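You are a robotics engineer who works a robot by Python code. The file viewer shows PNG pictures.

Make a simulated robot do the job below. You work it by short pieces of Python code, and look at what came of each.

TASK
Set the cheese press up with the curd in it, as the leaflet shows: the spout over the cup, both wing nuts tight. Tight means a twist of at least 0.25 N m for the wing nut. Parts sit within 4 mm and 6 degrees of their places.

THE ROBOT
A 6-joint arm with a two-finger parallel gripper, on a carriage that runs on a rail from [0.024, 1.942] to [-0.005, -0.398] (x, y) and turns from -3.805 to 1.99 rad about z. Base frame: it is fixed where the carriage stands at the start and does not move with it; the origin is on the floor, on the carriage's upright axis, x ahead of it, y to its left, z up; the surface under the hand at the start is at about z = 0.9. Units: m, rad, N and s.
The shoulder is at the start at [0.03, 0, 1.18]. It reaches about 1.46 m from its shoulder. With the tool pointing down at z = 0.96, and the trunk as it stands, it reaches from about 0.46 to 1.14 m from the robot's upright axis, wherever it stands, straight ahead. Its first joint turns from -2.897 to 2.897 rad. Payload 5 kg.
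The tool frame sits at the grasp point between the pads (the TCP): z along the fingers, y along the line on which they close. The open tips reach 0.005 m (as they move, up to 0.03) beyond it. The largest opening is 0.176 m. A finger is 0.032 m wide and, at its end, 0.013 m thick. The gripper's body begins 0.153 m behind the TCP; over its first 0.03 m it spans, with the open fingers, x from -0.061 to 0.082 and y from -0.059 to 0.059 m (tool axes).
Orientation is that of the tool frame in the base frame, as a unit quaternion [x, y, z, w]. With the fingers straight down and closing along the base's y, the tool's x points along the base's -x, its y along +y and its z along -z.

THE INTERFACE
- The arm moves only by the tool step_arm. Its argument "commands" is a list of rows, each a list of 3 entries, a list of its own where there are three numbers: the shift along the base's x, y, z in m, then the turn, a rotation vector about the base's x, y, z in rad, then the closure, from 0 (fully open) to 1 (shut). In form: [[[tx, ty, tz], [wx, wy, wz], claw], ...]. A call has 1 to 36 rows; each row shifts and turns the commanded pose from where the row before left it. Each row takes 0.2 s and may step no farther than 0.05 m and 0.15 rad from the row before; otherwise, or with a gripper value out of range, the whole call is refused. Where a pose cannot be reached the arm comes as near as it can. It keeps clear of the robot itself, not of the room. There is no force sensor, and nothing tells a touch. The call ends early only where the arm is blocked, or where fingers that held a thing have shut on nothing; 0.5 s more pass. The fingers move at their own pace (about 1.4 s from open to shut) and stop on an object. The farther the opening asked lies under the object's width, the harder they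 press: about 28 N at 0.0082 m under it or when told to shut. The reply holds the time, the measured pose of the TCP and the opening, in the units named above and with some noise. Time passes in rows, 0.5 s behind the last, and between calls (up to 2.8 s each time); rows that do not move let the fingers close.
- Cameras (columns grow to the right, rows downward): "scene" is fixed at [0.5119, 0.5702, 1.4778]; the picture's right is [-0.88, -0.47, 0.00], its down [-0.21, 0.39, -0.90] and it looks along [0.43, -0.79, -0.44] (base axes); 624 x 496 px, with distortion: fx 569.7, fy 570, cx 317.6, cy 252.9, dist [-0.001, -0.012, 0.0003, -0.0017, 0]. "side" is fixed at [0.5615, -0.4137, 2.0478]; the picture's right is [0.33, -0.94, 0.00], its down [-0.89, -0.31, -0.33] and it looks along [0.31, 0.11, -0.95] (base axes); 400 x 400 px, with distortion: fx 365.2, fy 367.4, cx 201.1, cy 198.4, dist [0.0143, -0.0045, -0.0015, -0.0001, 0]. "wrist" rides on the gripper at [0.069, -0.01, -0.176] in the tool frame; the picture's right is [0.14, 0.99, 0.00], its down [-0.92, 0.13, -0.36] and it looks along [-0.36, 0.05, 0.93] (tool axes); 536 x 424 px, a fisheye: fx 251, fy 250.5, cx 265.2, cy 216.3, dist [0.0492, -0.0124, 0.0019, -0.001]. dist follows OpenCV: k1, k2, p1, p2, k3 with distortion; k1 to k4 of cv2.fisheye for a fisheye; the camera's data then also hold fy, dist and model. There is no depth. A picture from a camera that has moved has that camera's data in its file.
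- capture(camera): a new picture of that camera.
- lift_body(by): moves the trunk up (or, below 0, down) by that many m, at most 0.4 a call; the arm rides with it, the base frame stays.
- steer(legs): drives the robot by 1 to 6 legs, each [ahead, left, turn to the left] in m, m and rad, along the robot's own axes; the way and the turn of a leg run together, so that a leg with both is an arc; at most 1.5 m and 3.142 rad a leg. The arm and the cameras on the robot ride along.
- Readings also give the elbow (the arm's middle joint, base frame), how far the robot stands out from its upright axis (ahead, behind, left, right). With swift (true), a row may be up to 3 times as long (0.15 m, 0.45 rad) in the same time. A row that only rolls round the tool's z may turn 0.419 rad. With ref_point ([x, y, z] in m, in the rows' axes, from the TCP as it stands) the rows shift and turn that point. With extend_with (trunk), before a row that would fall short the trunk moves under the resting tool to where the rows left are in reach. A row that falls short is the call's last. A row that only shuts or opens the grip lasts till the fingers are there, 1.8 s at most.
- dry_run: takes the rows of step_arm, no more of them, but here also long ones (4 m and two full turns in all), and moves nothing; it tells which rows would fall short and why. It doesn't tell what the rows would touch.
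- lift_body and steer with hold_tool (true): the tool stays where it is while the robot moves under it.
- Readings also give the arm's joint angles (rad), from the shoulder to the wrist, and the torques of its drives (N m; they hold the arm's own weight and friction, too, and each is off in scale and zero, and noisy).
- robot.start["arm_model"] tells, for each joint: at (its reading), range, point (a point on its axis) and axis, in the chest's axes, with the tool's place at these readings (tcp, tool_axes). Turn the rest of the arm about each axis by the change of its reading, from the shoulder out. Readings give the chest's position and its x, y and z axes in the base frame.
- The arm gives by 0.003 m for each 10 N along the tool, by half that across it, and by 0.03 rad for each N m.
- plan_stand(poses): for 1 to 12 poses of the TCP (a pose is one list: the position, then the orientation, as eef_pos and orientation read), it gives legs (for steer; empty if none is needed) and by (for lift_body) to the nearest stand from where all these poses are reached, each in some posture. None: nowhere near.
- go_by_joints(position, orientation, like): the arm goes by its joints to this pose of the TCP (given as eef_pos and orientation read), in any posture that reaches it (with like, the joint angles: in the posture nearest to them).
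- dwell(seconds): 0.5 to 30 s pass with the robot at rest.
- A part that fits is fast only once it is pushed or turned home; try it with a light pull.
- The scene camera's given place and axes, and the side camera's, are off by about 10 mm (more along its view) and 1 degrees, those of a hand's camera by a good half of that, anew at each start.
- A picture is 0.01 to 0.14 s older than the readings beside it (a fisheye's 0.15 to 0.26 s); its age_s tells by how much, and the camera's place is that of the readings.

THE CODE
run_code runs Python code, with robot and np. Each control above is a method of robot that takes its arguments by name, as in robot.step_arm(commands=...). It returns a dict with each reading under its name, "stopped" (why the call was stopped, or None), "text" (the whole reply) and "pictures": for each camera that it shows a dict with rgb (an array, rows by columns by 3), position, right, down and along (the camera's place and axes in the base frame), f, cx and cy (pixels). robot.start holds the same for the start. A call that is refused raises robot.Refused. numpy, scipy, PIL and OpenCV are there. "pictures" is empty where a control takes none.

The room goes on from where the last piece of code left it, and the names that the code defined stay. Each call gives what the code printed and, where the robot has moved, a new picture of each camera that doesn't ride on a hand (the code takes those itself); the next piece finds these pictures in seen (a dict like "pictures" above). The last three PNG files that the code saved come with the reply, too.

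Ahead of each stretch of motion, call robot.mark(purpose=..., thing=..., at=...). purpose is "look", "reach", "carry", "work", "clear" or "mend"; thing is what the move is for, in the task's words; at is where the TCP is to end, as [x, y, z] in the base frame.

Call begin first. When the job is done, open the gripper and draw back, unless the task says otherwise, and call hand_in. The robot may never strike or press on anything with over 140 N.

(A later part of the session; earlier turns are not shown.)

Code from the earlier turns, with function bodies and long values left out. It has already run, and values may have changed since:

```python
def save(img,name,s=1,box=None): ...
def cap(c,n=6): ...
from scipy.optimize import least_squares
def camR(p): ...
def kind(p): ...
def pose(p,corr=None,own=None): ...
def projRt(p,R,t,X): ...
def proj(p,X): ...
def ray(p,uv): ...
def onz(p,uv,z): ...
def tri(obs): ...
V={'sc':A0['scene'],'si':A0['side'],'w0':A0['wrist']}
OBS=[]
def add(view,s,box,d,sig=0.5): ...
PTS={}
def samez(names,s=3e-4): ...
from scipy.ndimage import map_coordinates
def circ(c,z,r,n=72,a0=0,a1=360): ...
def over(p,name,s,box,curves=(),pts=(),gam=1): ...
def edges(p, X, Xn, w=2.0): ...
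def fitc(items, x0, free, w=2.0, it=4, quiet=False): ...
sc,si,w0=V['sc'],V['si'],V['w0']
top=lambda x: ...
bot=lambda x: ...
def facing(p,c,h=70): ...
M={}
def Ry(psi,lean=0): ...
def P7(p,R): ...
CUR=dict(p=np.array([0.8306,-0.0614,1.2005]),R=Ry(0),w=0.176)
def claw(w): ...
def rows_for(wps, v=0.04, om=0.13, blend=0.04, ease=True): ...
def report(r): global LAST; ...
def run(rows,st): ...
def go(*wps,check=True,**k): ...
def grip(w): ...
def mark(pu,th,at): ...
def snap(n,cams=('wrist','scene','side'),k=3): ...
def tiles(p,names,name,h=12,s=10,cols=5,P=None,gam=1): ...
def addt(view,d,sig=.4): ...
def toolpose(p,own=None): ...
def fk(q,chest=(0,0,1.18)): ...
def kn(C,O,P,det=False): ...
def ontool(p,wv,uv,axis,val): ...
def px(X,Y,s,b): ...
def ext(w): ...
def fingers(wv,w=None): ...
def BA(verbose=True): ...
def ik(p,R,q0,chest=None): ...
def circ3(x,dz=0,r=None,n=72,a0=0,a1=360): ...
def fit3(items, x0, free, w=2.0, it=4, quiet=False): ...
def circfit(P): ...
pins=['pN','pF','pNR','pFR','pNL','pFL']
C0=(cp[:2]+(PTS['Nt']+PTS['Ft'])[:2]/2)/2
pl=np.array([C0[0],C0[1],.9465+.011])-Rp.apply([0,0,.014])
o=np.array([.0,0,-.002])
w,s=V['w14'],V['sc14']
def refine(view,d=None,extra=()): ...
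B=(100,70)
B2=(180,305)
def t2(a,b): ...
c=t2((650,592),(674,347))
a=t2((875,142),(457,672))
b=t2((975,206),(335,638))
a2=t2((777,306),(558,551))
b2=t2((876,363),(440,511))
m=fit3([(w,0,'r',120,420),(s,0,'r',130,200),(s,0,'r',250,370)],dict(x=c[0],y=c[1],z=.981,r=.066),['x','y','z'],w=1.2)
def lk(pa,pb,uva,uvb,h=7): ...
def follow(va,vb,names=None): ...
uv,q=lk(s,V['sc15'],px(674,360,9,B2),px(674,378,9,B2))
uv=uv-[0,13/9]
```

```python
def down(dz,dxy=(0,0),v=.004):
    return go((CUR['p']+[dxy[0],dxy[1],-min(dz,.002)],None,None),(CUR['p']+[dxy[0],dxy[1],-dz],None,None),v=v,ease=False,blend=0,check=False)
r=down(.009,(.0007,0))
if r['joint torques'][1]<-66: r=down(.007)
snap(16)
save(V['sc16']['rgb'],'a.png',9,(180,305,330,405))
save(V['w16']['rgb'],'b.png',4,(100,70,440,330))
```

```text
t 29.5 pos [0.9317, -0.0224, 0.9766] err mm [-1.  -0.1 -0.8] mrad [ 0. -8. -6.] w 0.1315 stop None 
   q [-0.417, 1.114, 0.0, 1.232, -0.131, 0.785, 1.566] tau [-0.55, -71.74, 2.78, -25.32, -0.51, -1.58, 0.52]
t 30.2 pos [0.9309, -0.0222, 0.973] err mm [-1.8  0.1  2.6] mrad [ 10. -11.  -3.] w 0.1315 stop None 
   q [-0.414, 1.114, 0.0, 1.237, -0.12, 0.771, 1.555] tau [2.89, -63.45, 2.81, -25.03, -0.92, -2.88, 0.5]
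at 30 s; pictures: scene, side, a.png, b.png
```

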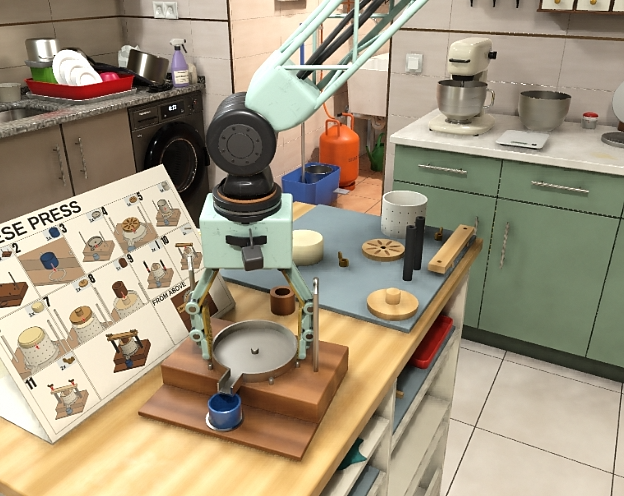

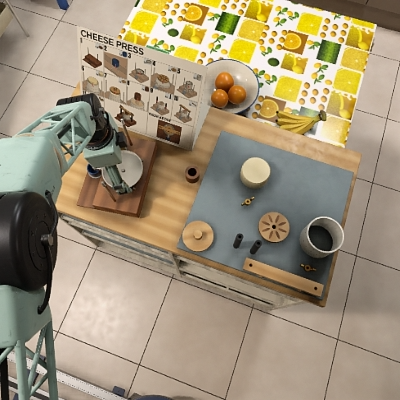

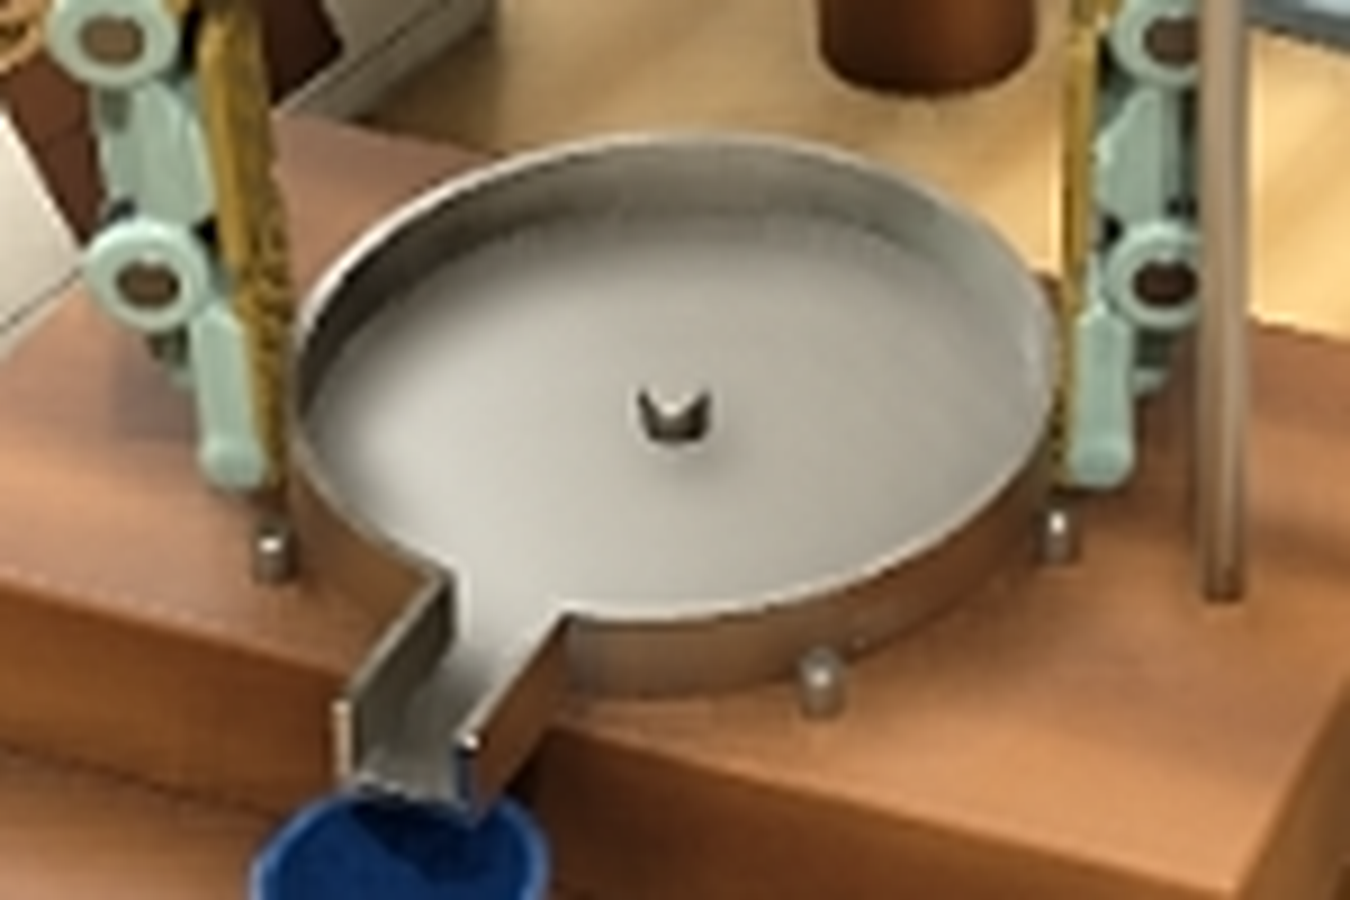

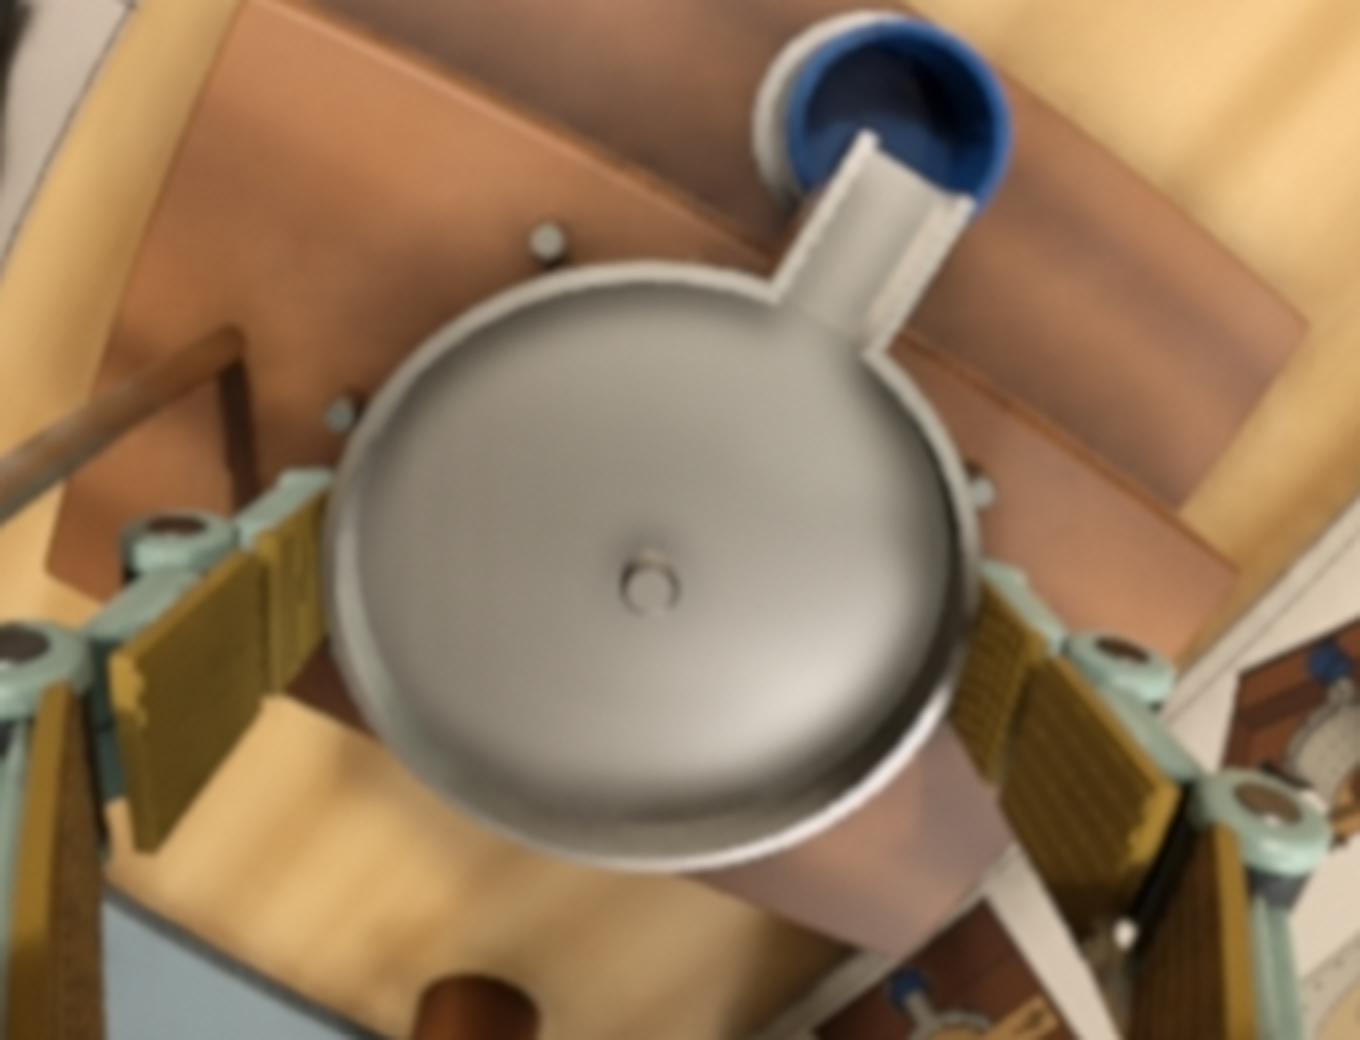

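```python
w,s=V['w16'],V['sc16']
add('w16',4,B,dict(pNL=(547,241),pN=(340,415),pFL=(980,493),Nb=(231,339),lFL=(1313,323),cFL=(1243,571)),.4)
refine('w16')
c=t2((650,592),(675,393)); a=t2((868,136),(468,738)); b=t2((967,202),(342,703)); a2=t2((775,298),(565,614)); b2=t2((870,353),(445,570))
m=fit3([(w,0,'r',120,420),(s,0,'r',130,200),(s,0,'r',250,370),(s,-.018,'r',110,125)],dict(x=c[0],y=c[1],z=c[2]+.008,r=.066,rx=-.05,ry=-.03),['x','y','z','rx','ry'],w=1.5)
over(w,'a.png',6,(160,110,370,300),[circ3(m)]); over(s,'b.png',9,(180,305,330,405),[circ3(m),circ3(m,-.018)],[PTS[k] for k in pins])
bt=circ3(m,-.018,n=721)
for k in pins:
    d=np.linalg.norm(bt[:,:2]-PTS[k][:2],axis=1); print(k,d.min().round(4),bt[d.argmin(),2].round(4))
over(V['si16'],'c.png',12,(85,130,165,210),[circ3(m,n=36)],[PTS[k] for k in pins])
```

```text
w16 own [-0.0008 -0.     -0.0004 -0.0001  0.0002 -0.0001] res [-0.2 -0.3 -0.2 -0.1  0.3 -0.2  0.6  0.3 -0.2 -0.3 -0.1  1.2] tool [ 0.9321 -0.0231  0.9748] -cmd [-0.0006 -0.0008  0.0043]
[ 0.9321 -0.023   0.961 ] [-0.0661 -0.0029] [-0.0351  0.0021]
[0.9076 0.0716 0.9644] [-0.135  -0.0264] [-0.0682 -0.0097]
[0.9289 0.0745 0.9651] [0.3049 0.0875] [0.1563 0.042 ]
[0.913  0.0385 0.9634] [-0.82   -0.1223] [-0.4149 -0.0298]
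[0.9326 0.0422 0.9675] [0.1117 0.0277] [0.0566 0.0115]
{'x': 0.9313, 'y': -0.0222, 'z': 0.9694, 'r': 0.066, 'rx': -0.0372, 'ry': -0.0519} [(59, 0.1), (14, 0.11), (17, 0.3), (8, 0.08)]
pN 0.0062 0.9483
pF 0.0034 0.9545
pNR 0.0046 0.9512
pFR 0.0026 0.9557
pNL 0.0068 0.9473
pFL 0.0049 0.9515
at 30 s; pictures: a.png, b.png, c.png
```

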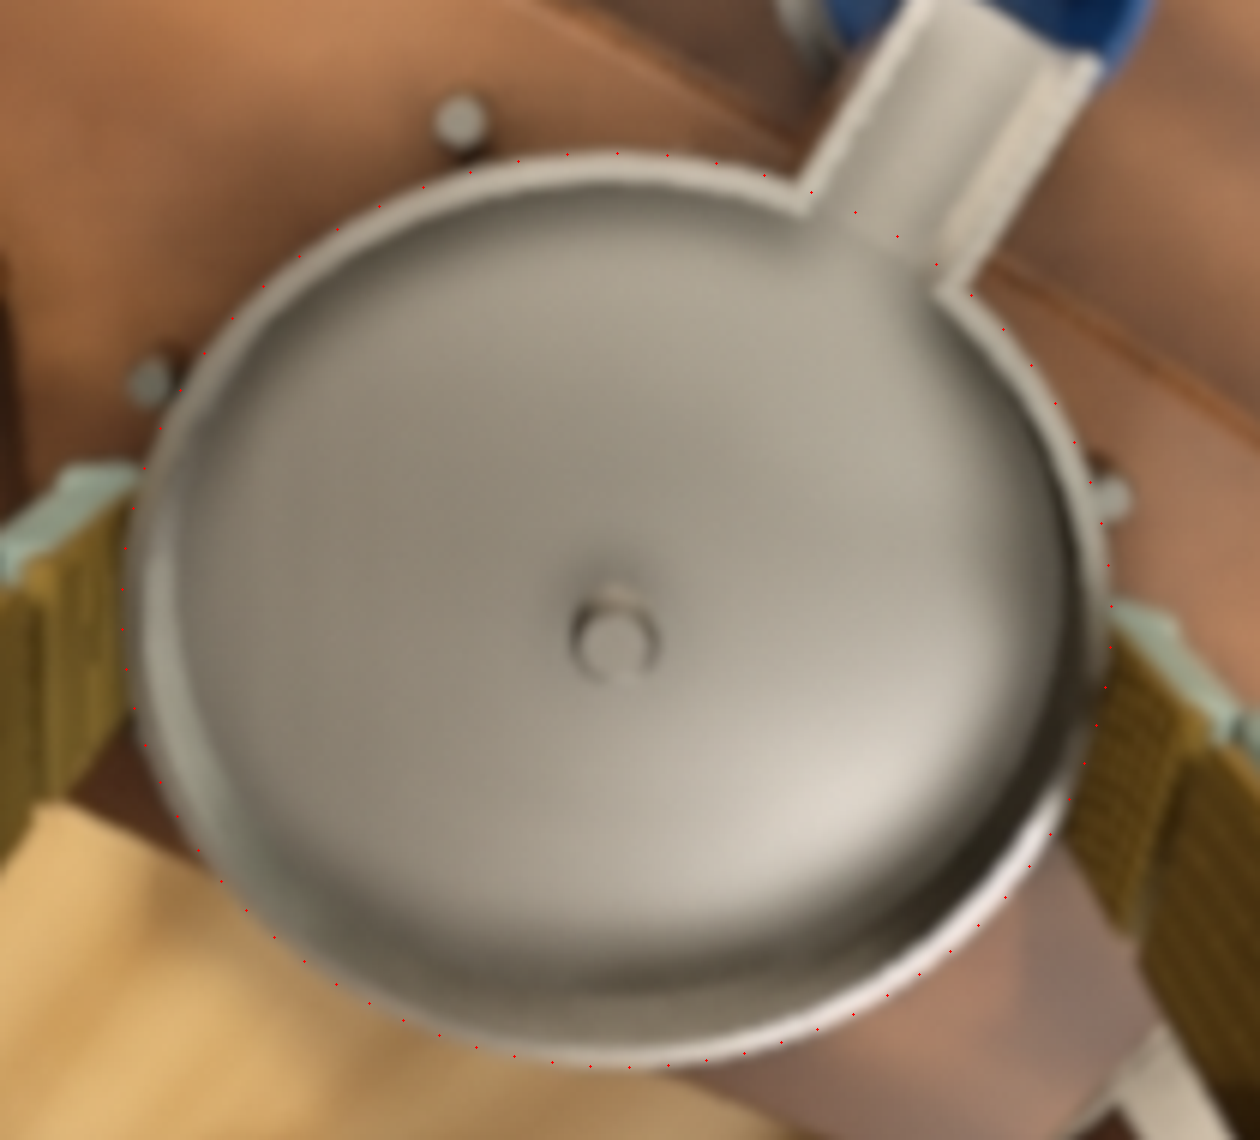

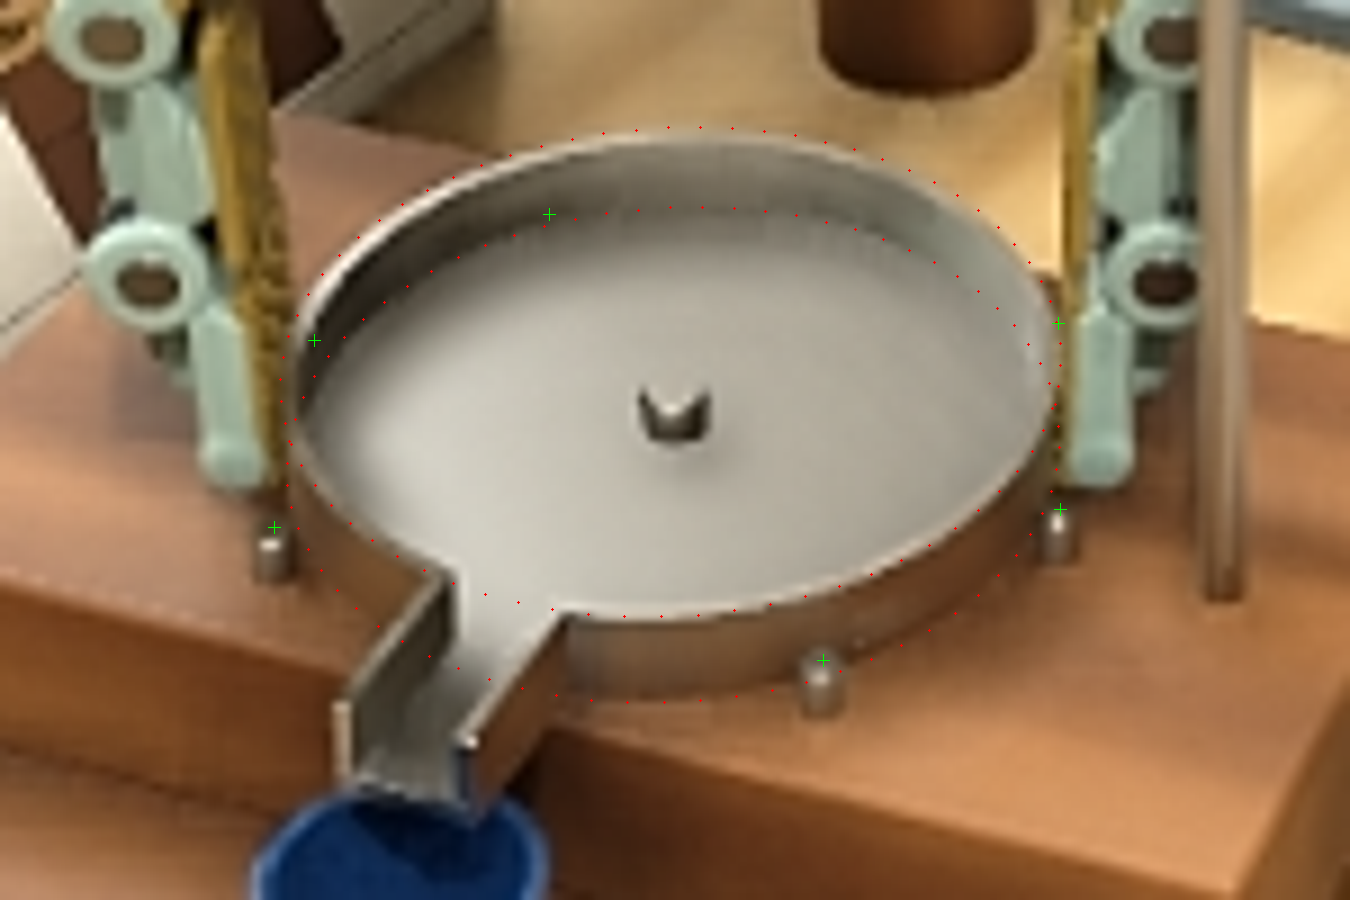

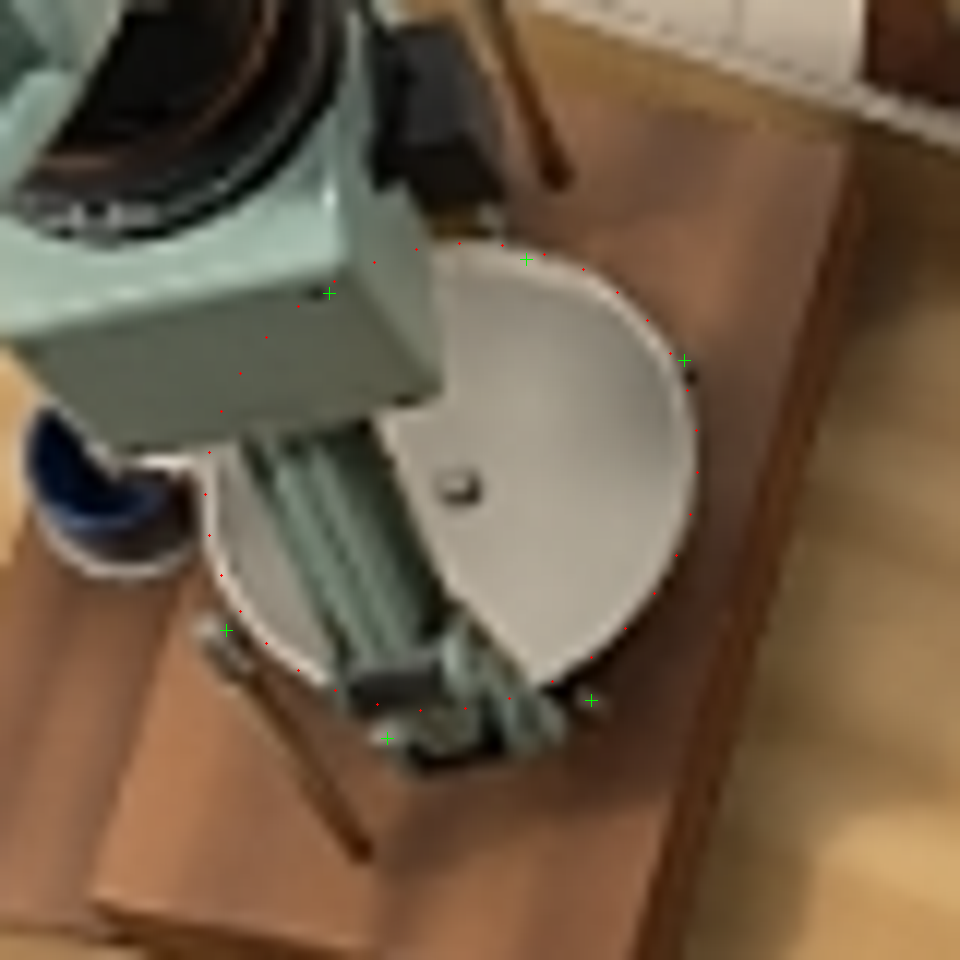

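```python
mark('mend','tray',CUR['p']+[-.002,.002,0])
go((CUR['p']+[-.0021,.0021,.002],None,None),v=.002,ease=False,check=False)
snap(17)
w,s=V['w17'],V['sc17']
follow('w16','w17')
m=fit3([(w,0,'r',120,420),(s,0,'r',130,200),(s,0,'r',250,370),(s,-.018,'r',110,125)],dict(m,x=m['x']-.0012,y=m['y']+.0012),['x','y','z','rx','ry'],w=2)
over(w,'a.png',6,(160,110,370,300),[circ3(m)]); over(s,'b.png',9,(180,305,330,405),[circ3(m),circ3(m,-.018)],[PTS[k] for k in pins])
```

```text
t 31.1 pos [0.9316, -0.0204, 0.9711] err mm [ 1.  -0.2 -1.3] mrad [-0. -1. -1.] w 0.1315 stop None 
   q [-0.417, 1.122, 0.0, 1.222, -0.126, 0.794, 1.56] tau [-4.18, -66.16, 0.95, -24.02, 1.38, -4.24, 0.39]
w17 own [ 0.0004 -0.     -0.001   0.0003 -0.0003 -0.0008] res [ 0.1  0.1 -0.3 -0.   0.1 -0.2  0.5 -0.2  0.  -0.4 -0.3  1.2] tool [ 0.9316 -0.0214  0.9716] -cmd [ 0.001  -0.0012 -0.0008]
{'x': 0.9312, 'y': -0.0211, 'z': 0.9669, 'r': 0.066, 'rx': -0.0074, 'ry': -0.0239} [(56, 0.15), (14, 0.05), (13, 0.49), (8, 0.0)]
at 31 s; pictures: scene, side, a.png, b.png
```

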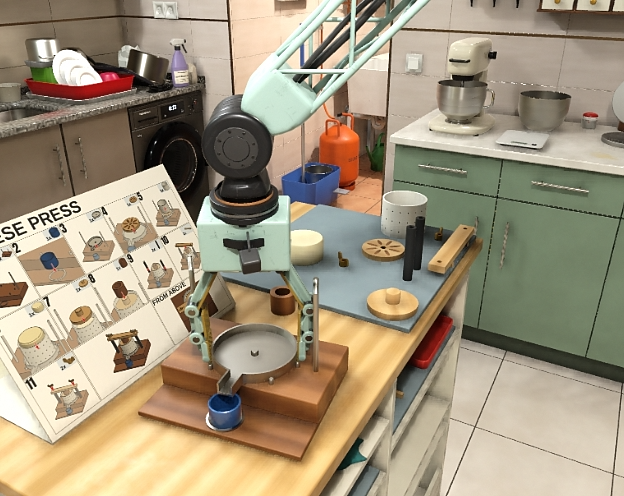

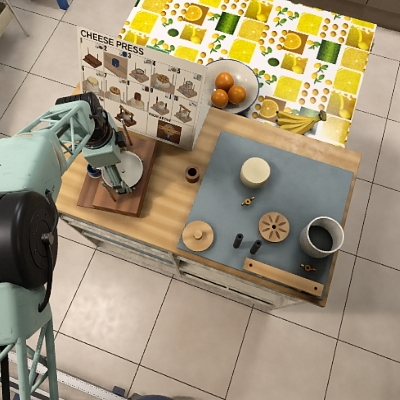

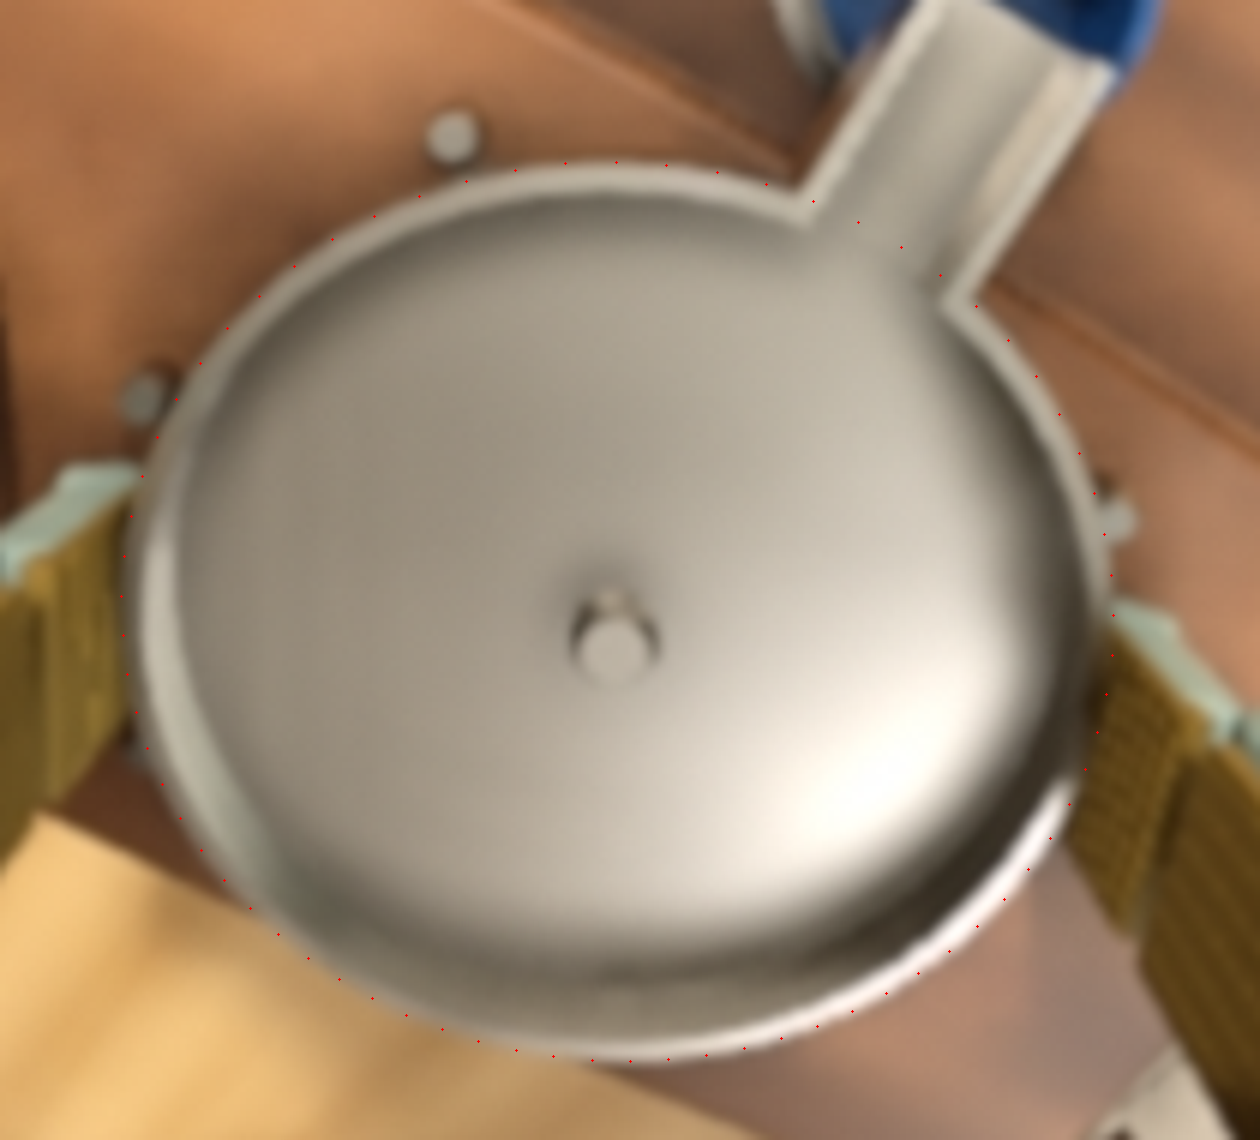

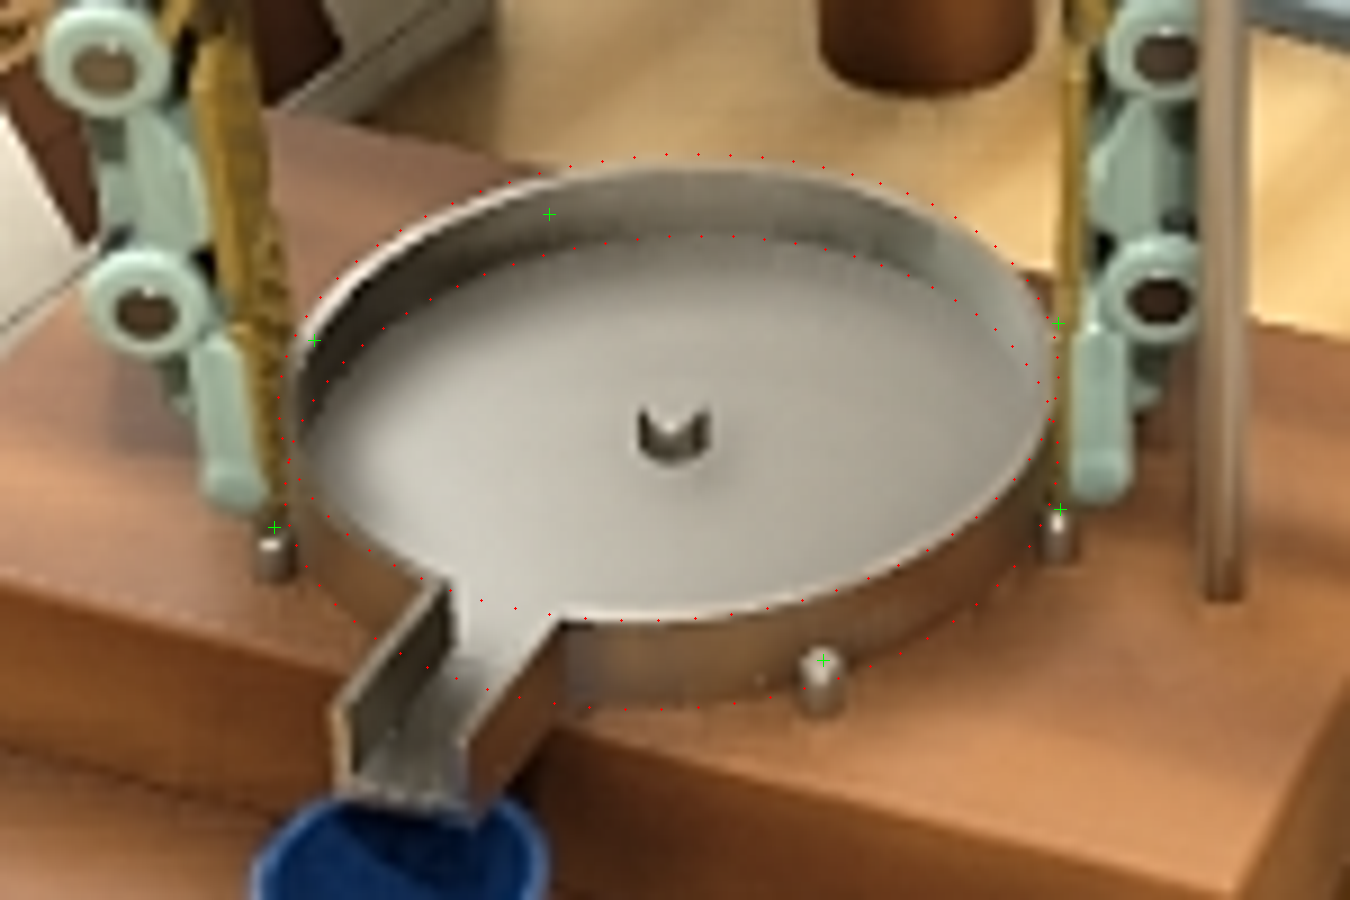

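```python
mark('clear','tray',CUR['p']+[0,0,.17])
go((CUR['p']+[.0012,-.0008,0],None,.146),check=False)
grip(.146)
snap(18)
m=fit3([(sc,0,'r',0,360),(si,0,'r',0,360),(V['w9'],0,'r',0,360),(sc,'h','r',50,170)],dict(x=.9227,y=-.5341,z=.921,r=.0485,h=-.012),['x','y','z','r','h'],w=1.2)
M['drain']=m
g=np.array([m['x'],m['y'],m['z']-.008+ext(.097)]); print(g)
mark('reach','drain plate',g)
p=CUR['p']
go((p+[0,0,.175],None,None),([.93,-.2,1.14],Ry(-52),.13),([g[0],g[1]+.01,1.08],Ry(-45),.12),([g[0],g[1],1.0],None,None),blend=.03)
snap(19)
over(V['w19'],'a.png',4,(100,70,440,330),[circ3(m)])
save(V['sc19']['rgb'],'b.png',8,(180,305,330,440))
save(V['si19']['rgb'],'c.png',12,(80,130,165,210))
```

```text
t 32.1 pos [0.932, -0.0211, 0.9714] err mm [ 0.2 -0.1 -1. ] mrad [-0. -1. -1.] w 0.146 stop None 
   q [-0.415, 1.124, 0.0, 1.22, -0.126, 0.792, 1.559] tau [-0.15, -68.81, 2.71, -24.86, -0.28, -0.38, 0.5]
t 32.4 pos [0.932, -0.0211, 0.9714] err mm [ 0.2 -0.1 -1. ] mrad [-0. -1. -1.] w 0.146 stop None 
   q [-0.415, 1.124, 0.0, 1.22, -0.126, 0.791, 1.559] tau [-0.79, -70.78, 0.05, -24.74, -0.3, -0.71, 0.34]
{'x': 0.9227, 'y': -0.5347, 'z': 0.9208, 'r': 0.0488, 'h': -0.012} [(72, 0.1), (72, 0.1), (72, 0.12), (24, 0.1)]
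[ 0.9227 -0.5347  0.9394]
t 37.1 pos [0.9211, -0.5385, 1.001] err mm [-1.6 -3.8  1. ] mrad [ 3.  1. -3.] w 0.1209 stop None 
   q [0.164, 1.011, 0.0, 1.438, 0.003, 0.696, 0.614] tau [-0.4, -65.86, 1.91, -23.74, -0.24, -0.24, 0.36]
at 37 s; pictures: scene, side, a.png, b.png, c.png
```

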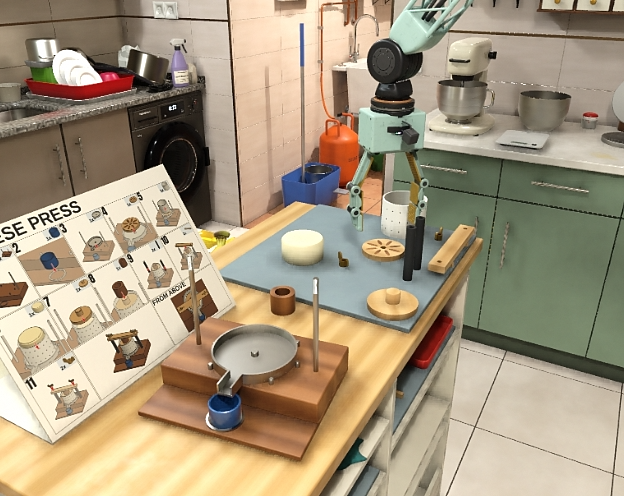

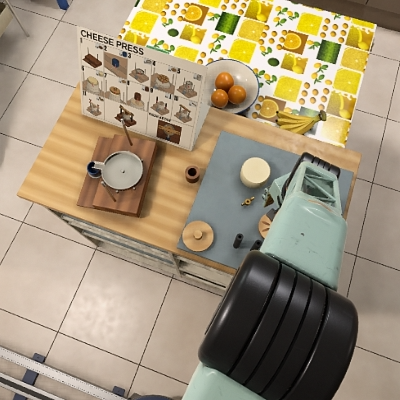

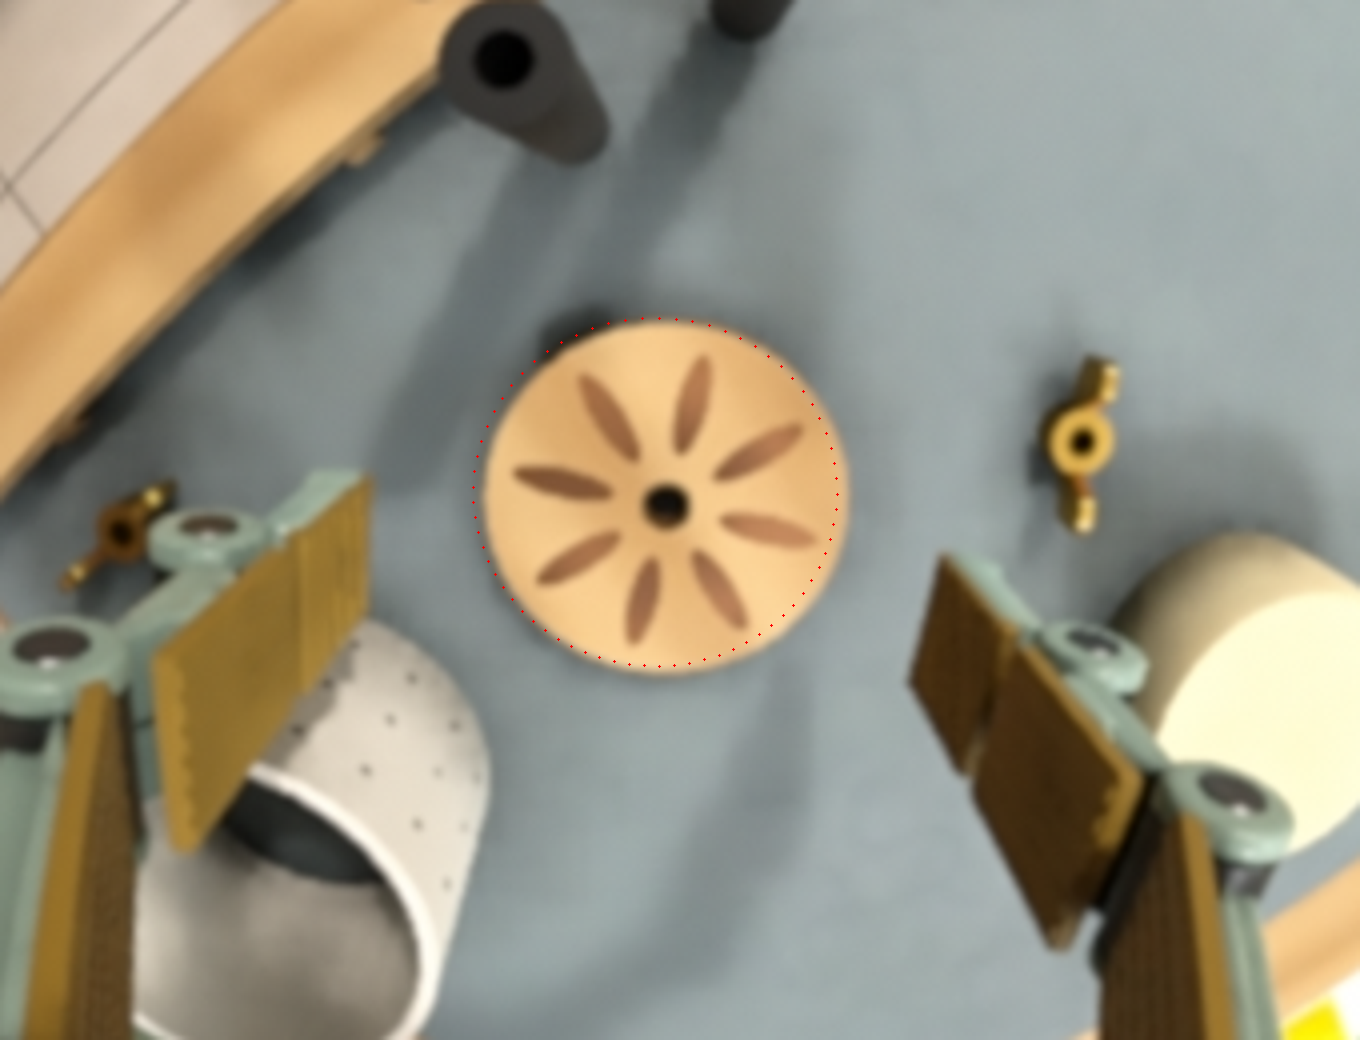

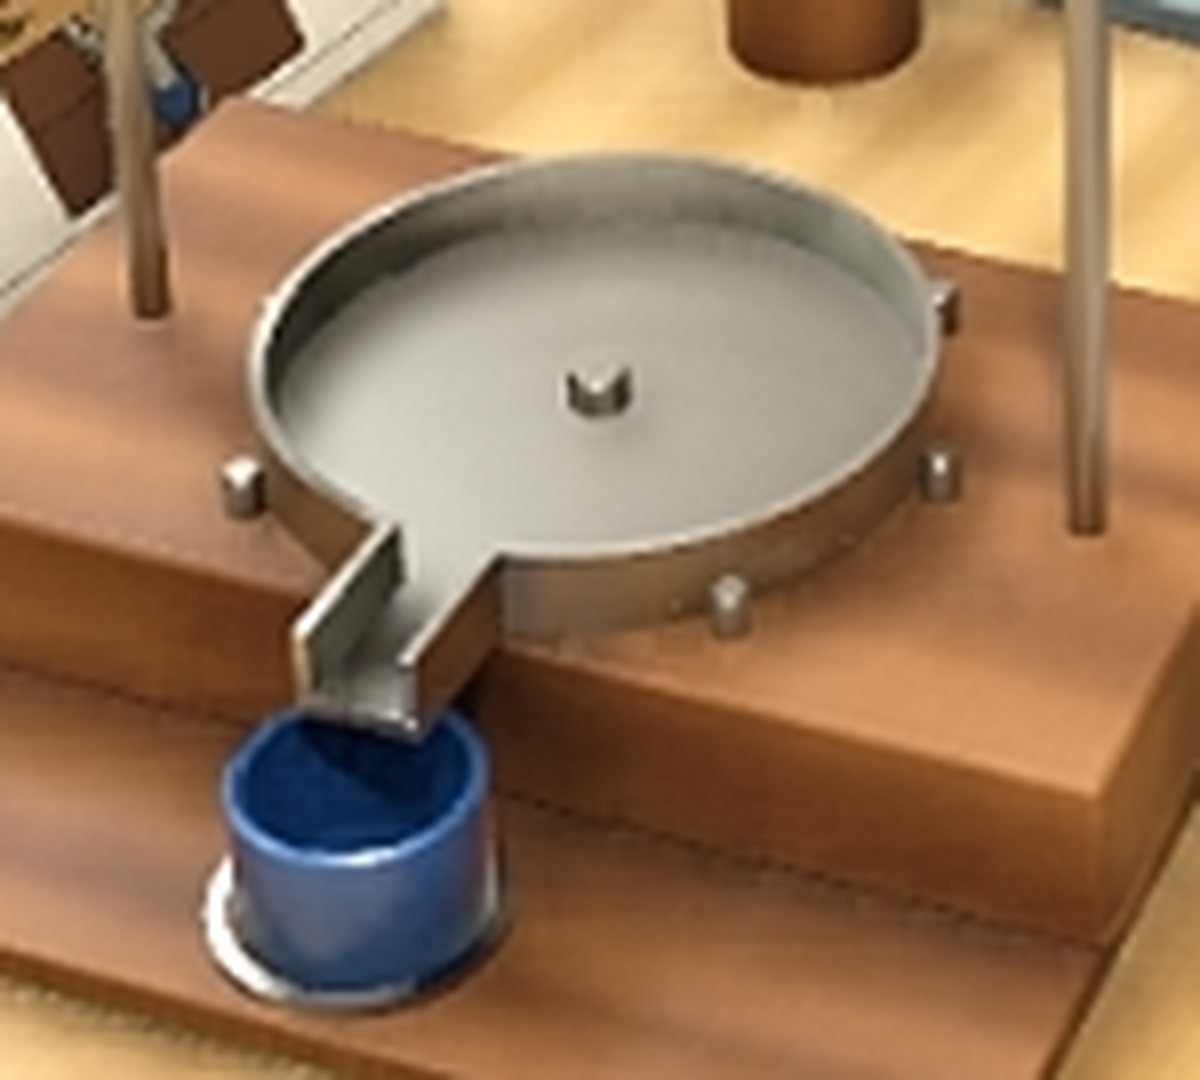

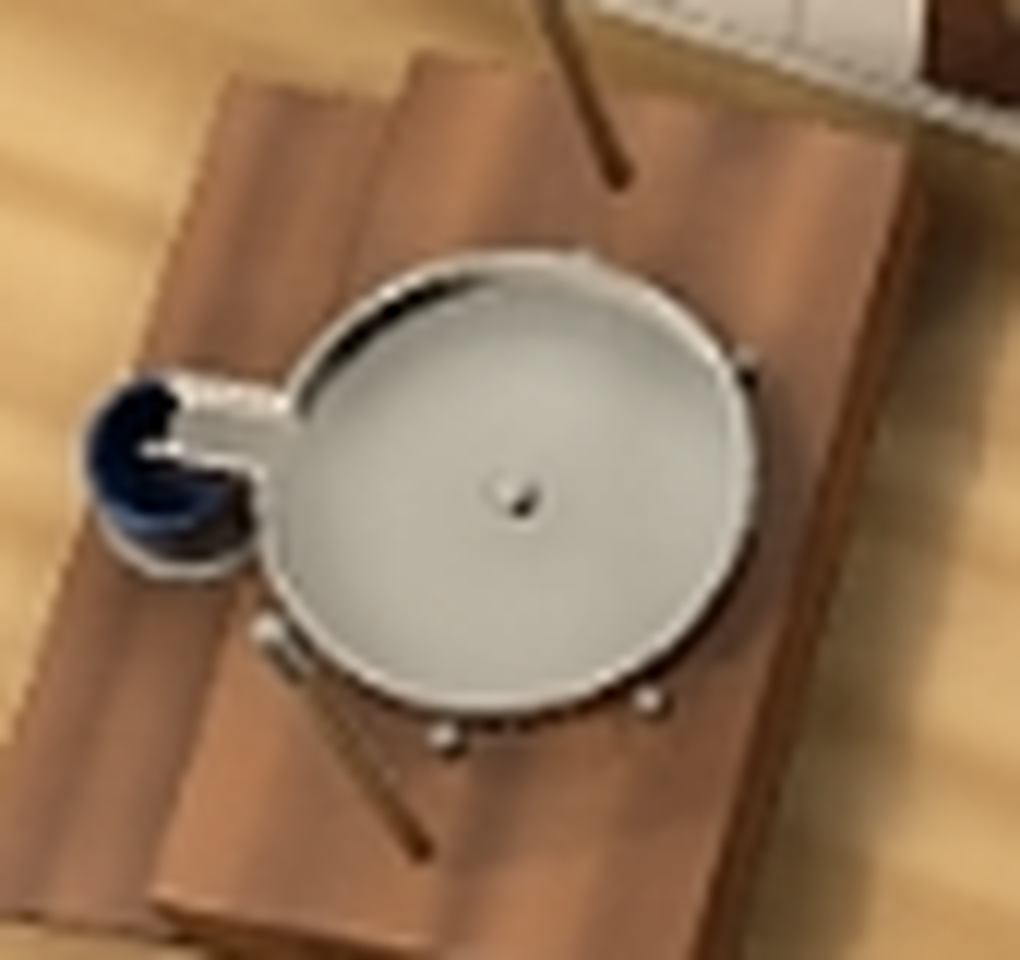

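```python
snap(20)
print(toolpose(V['w19'])[1],toolpose(V['w20'])[1],V['w19']['age_s'],V['w20']['age_s'])
for k in('w19','w20'): fit3([(V[k],0,'r',0,360)],m,['x','y','r'],w=4)
tiles(V['w20'],['drain','n1','n2','s1','s2','h1','h2','knob','block','mat1','mat2'],'a.png',h=14,s=8)
mt=fit3([(V['sc20'],0,'r',120,430),(V['si20'],0,'r',120,430)],dict(x=.931,y=-.0213,z=.9655,r=.0655),['x','y','z','r','rx','ry'],w=1.2)
```

```text
[ 0.9225 -0.536   1.0017] [ 0.9225 -0.536   1.0017] 0.188 0.188
{'x': 0.9258, 'y': -0.5332, 'z': 0.9208, 'r': 0.0491, 'h': -0.012} [(72, 0.09)]
{'x': 0.9257, 'y': -0.5332, 'z': 0.9208, 'r': 0.0491, 'h': -0.012} [(72, 0.1)]
{'x': 0.9304, 'y': -0.0202, 'z': 0.9645, 'r': 0.0657, 'rx': -0.0005, 'ry': 0.0186} [(55, 0.12), (62, 0.22)]
at 37 s; pictures: a.png
```

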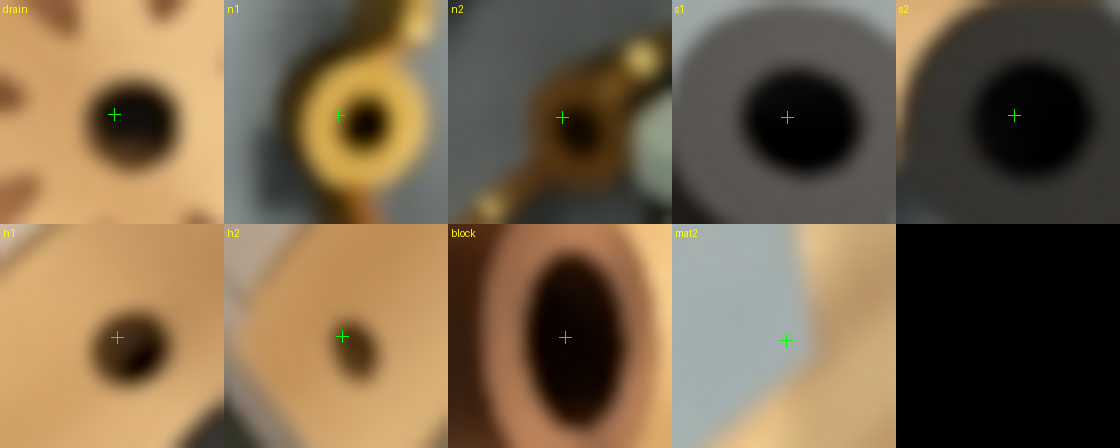

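```python
def go(*wps,check=True,rest=2,**k):
    rows,st=rows_for(wps,**k)
    rows+= [[[0,0,0],[0,0,0],rows[-1][2]]]*rest; st+=[st[-1]]*rest
    if check:
        t=robot.dry_run(commands=rows[:36])['text']
        if 'every row is in reach' not in t: raise RuntimeError(t)
    return run(rows,st)
mark('reach','drain plate',g)
go((g+[0,0,.016],None,.115),(g+[0,0,.0012],None,None),v=.025)
snap(21)
w=V['w21']; print(toolpose(w)[1]-g)
m2=fit3([(w,0,'r',0,360)],m,['x','y','r'],w=4)
over(w,'a.png',4,(100,70,440,330),[circ3(m)])
tiles(w,['drain','n1','n2','s1','s2','h1','h2'],'b.png',h=14,s=8)
```

```text
t 38.4 pos [0.9223, -0.5339, 0.9394] err mm [-0.4  0.8 -1.2] mrad [ 3.  1. -3.] w 0.1149 stop None 
   q [0.161, 1.08, 0.0, 1.428, 0.003, 0.637, 0.62] tau [-1.4, -67.99, 3.33, -23.31, -0.08, -0.73, 0.57]
[-0.0004  0.0012  0.002 ]
{'x': 0.9245, 'y': -0.5339, 'z': 0.9208, 'r': 0.0493, 'h': -0.012} [(72, 0.1)]
at 38 s; pictures: scene, side, a.png, b.png
```

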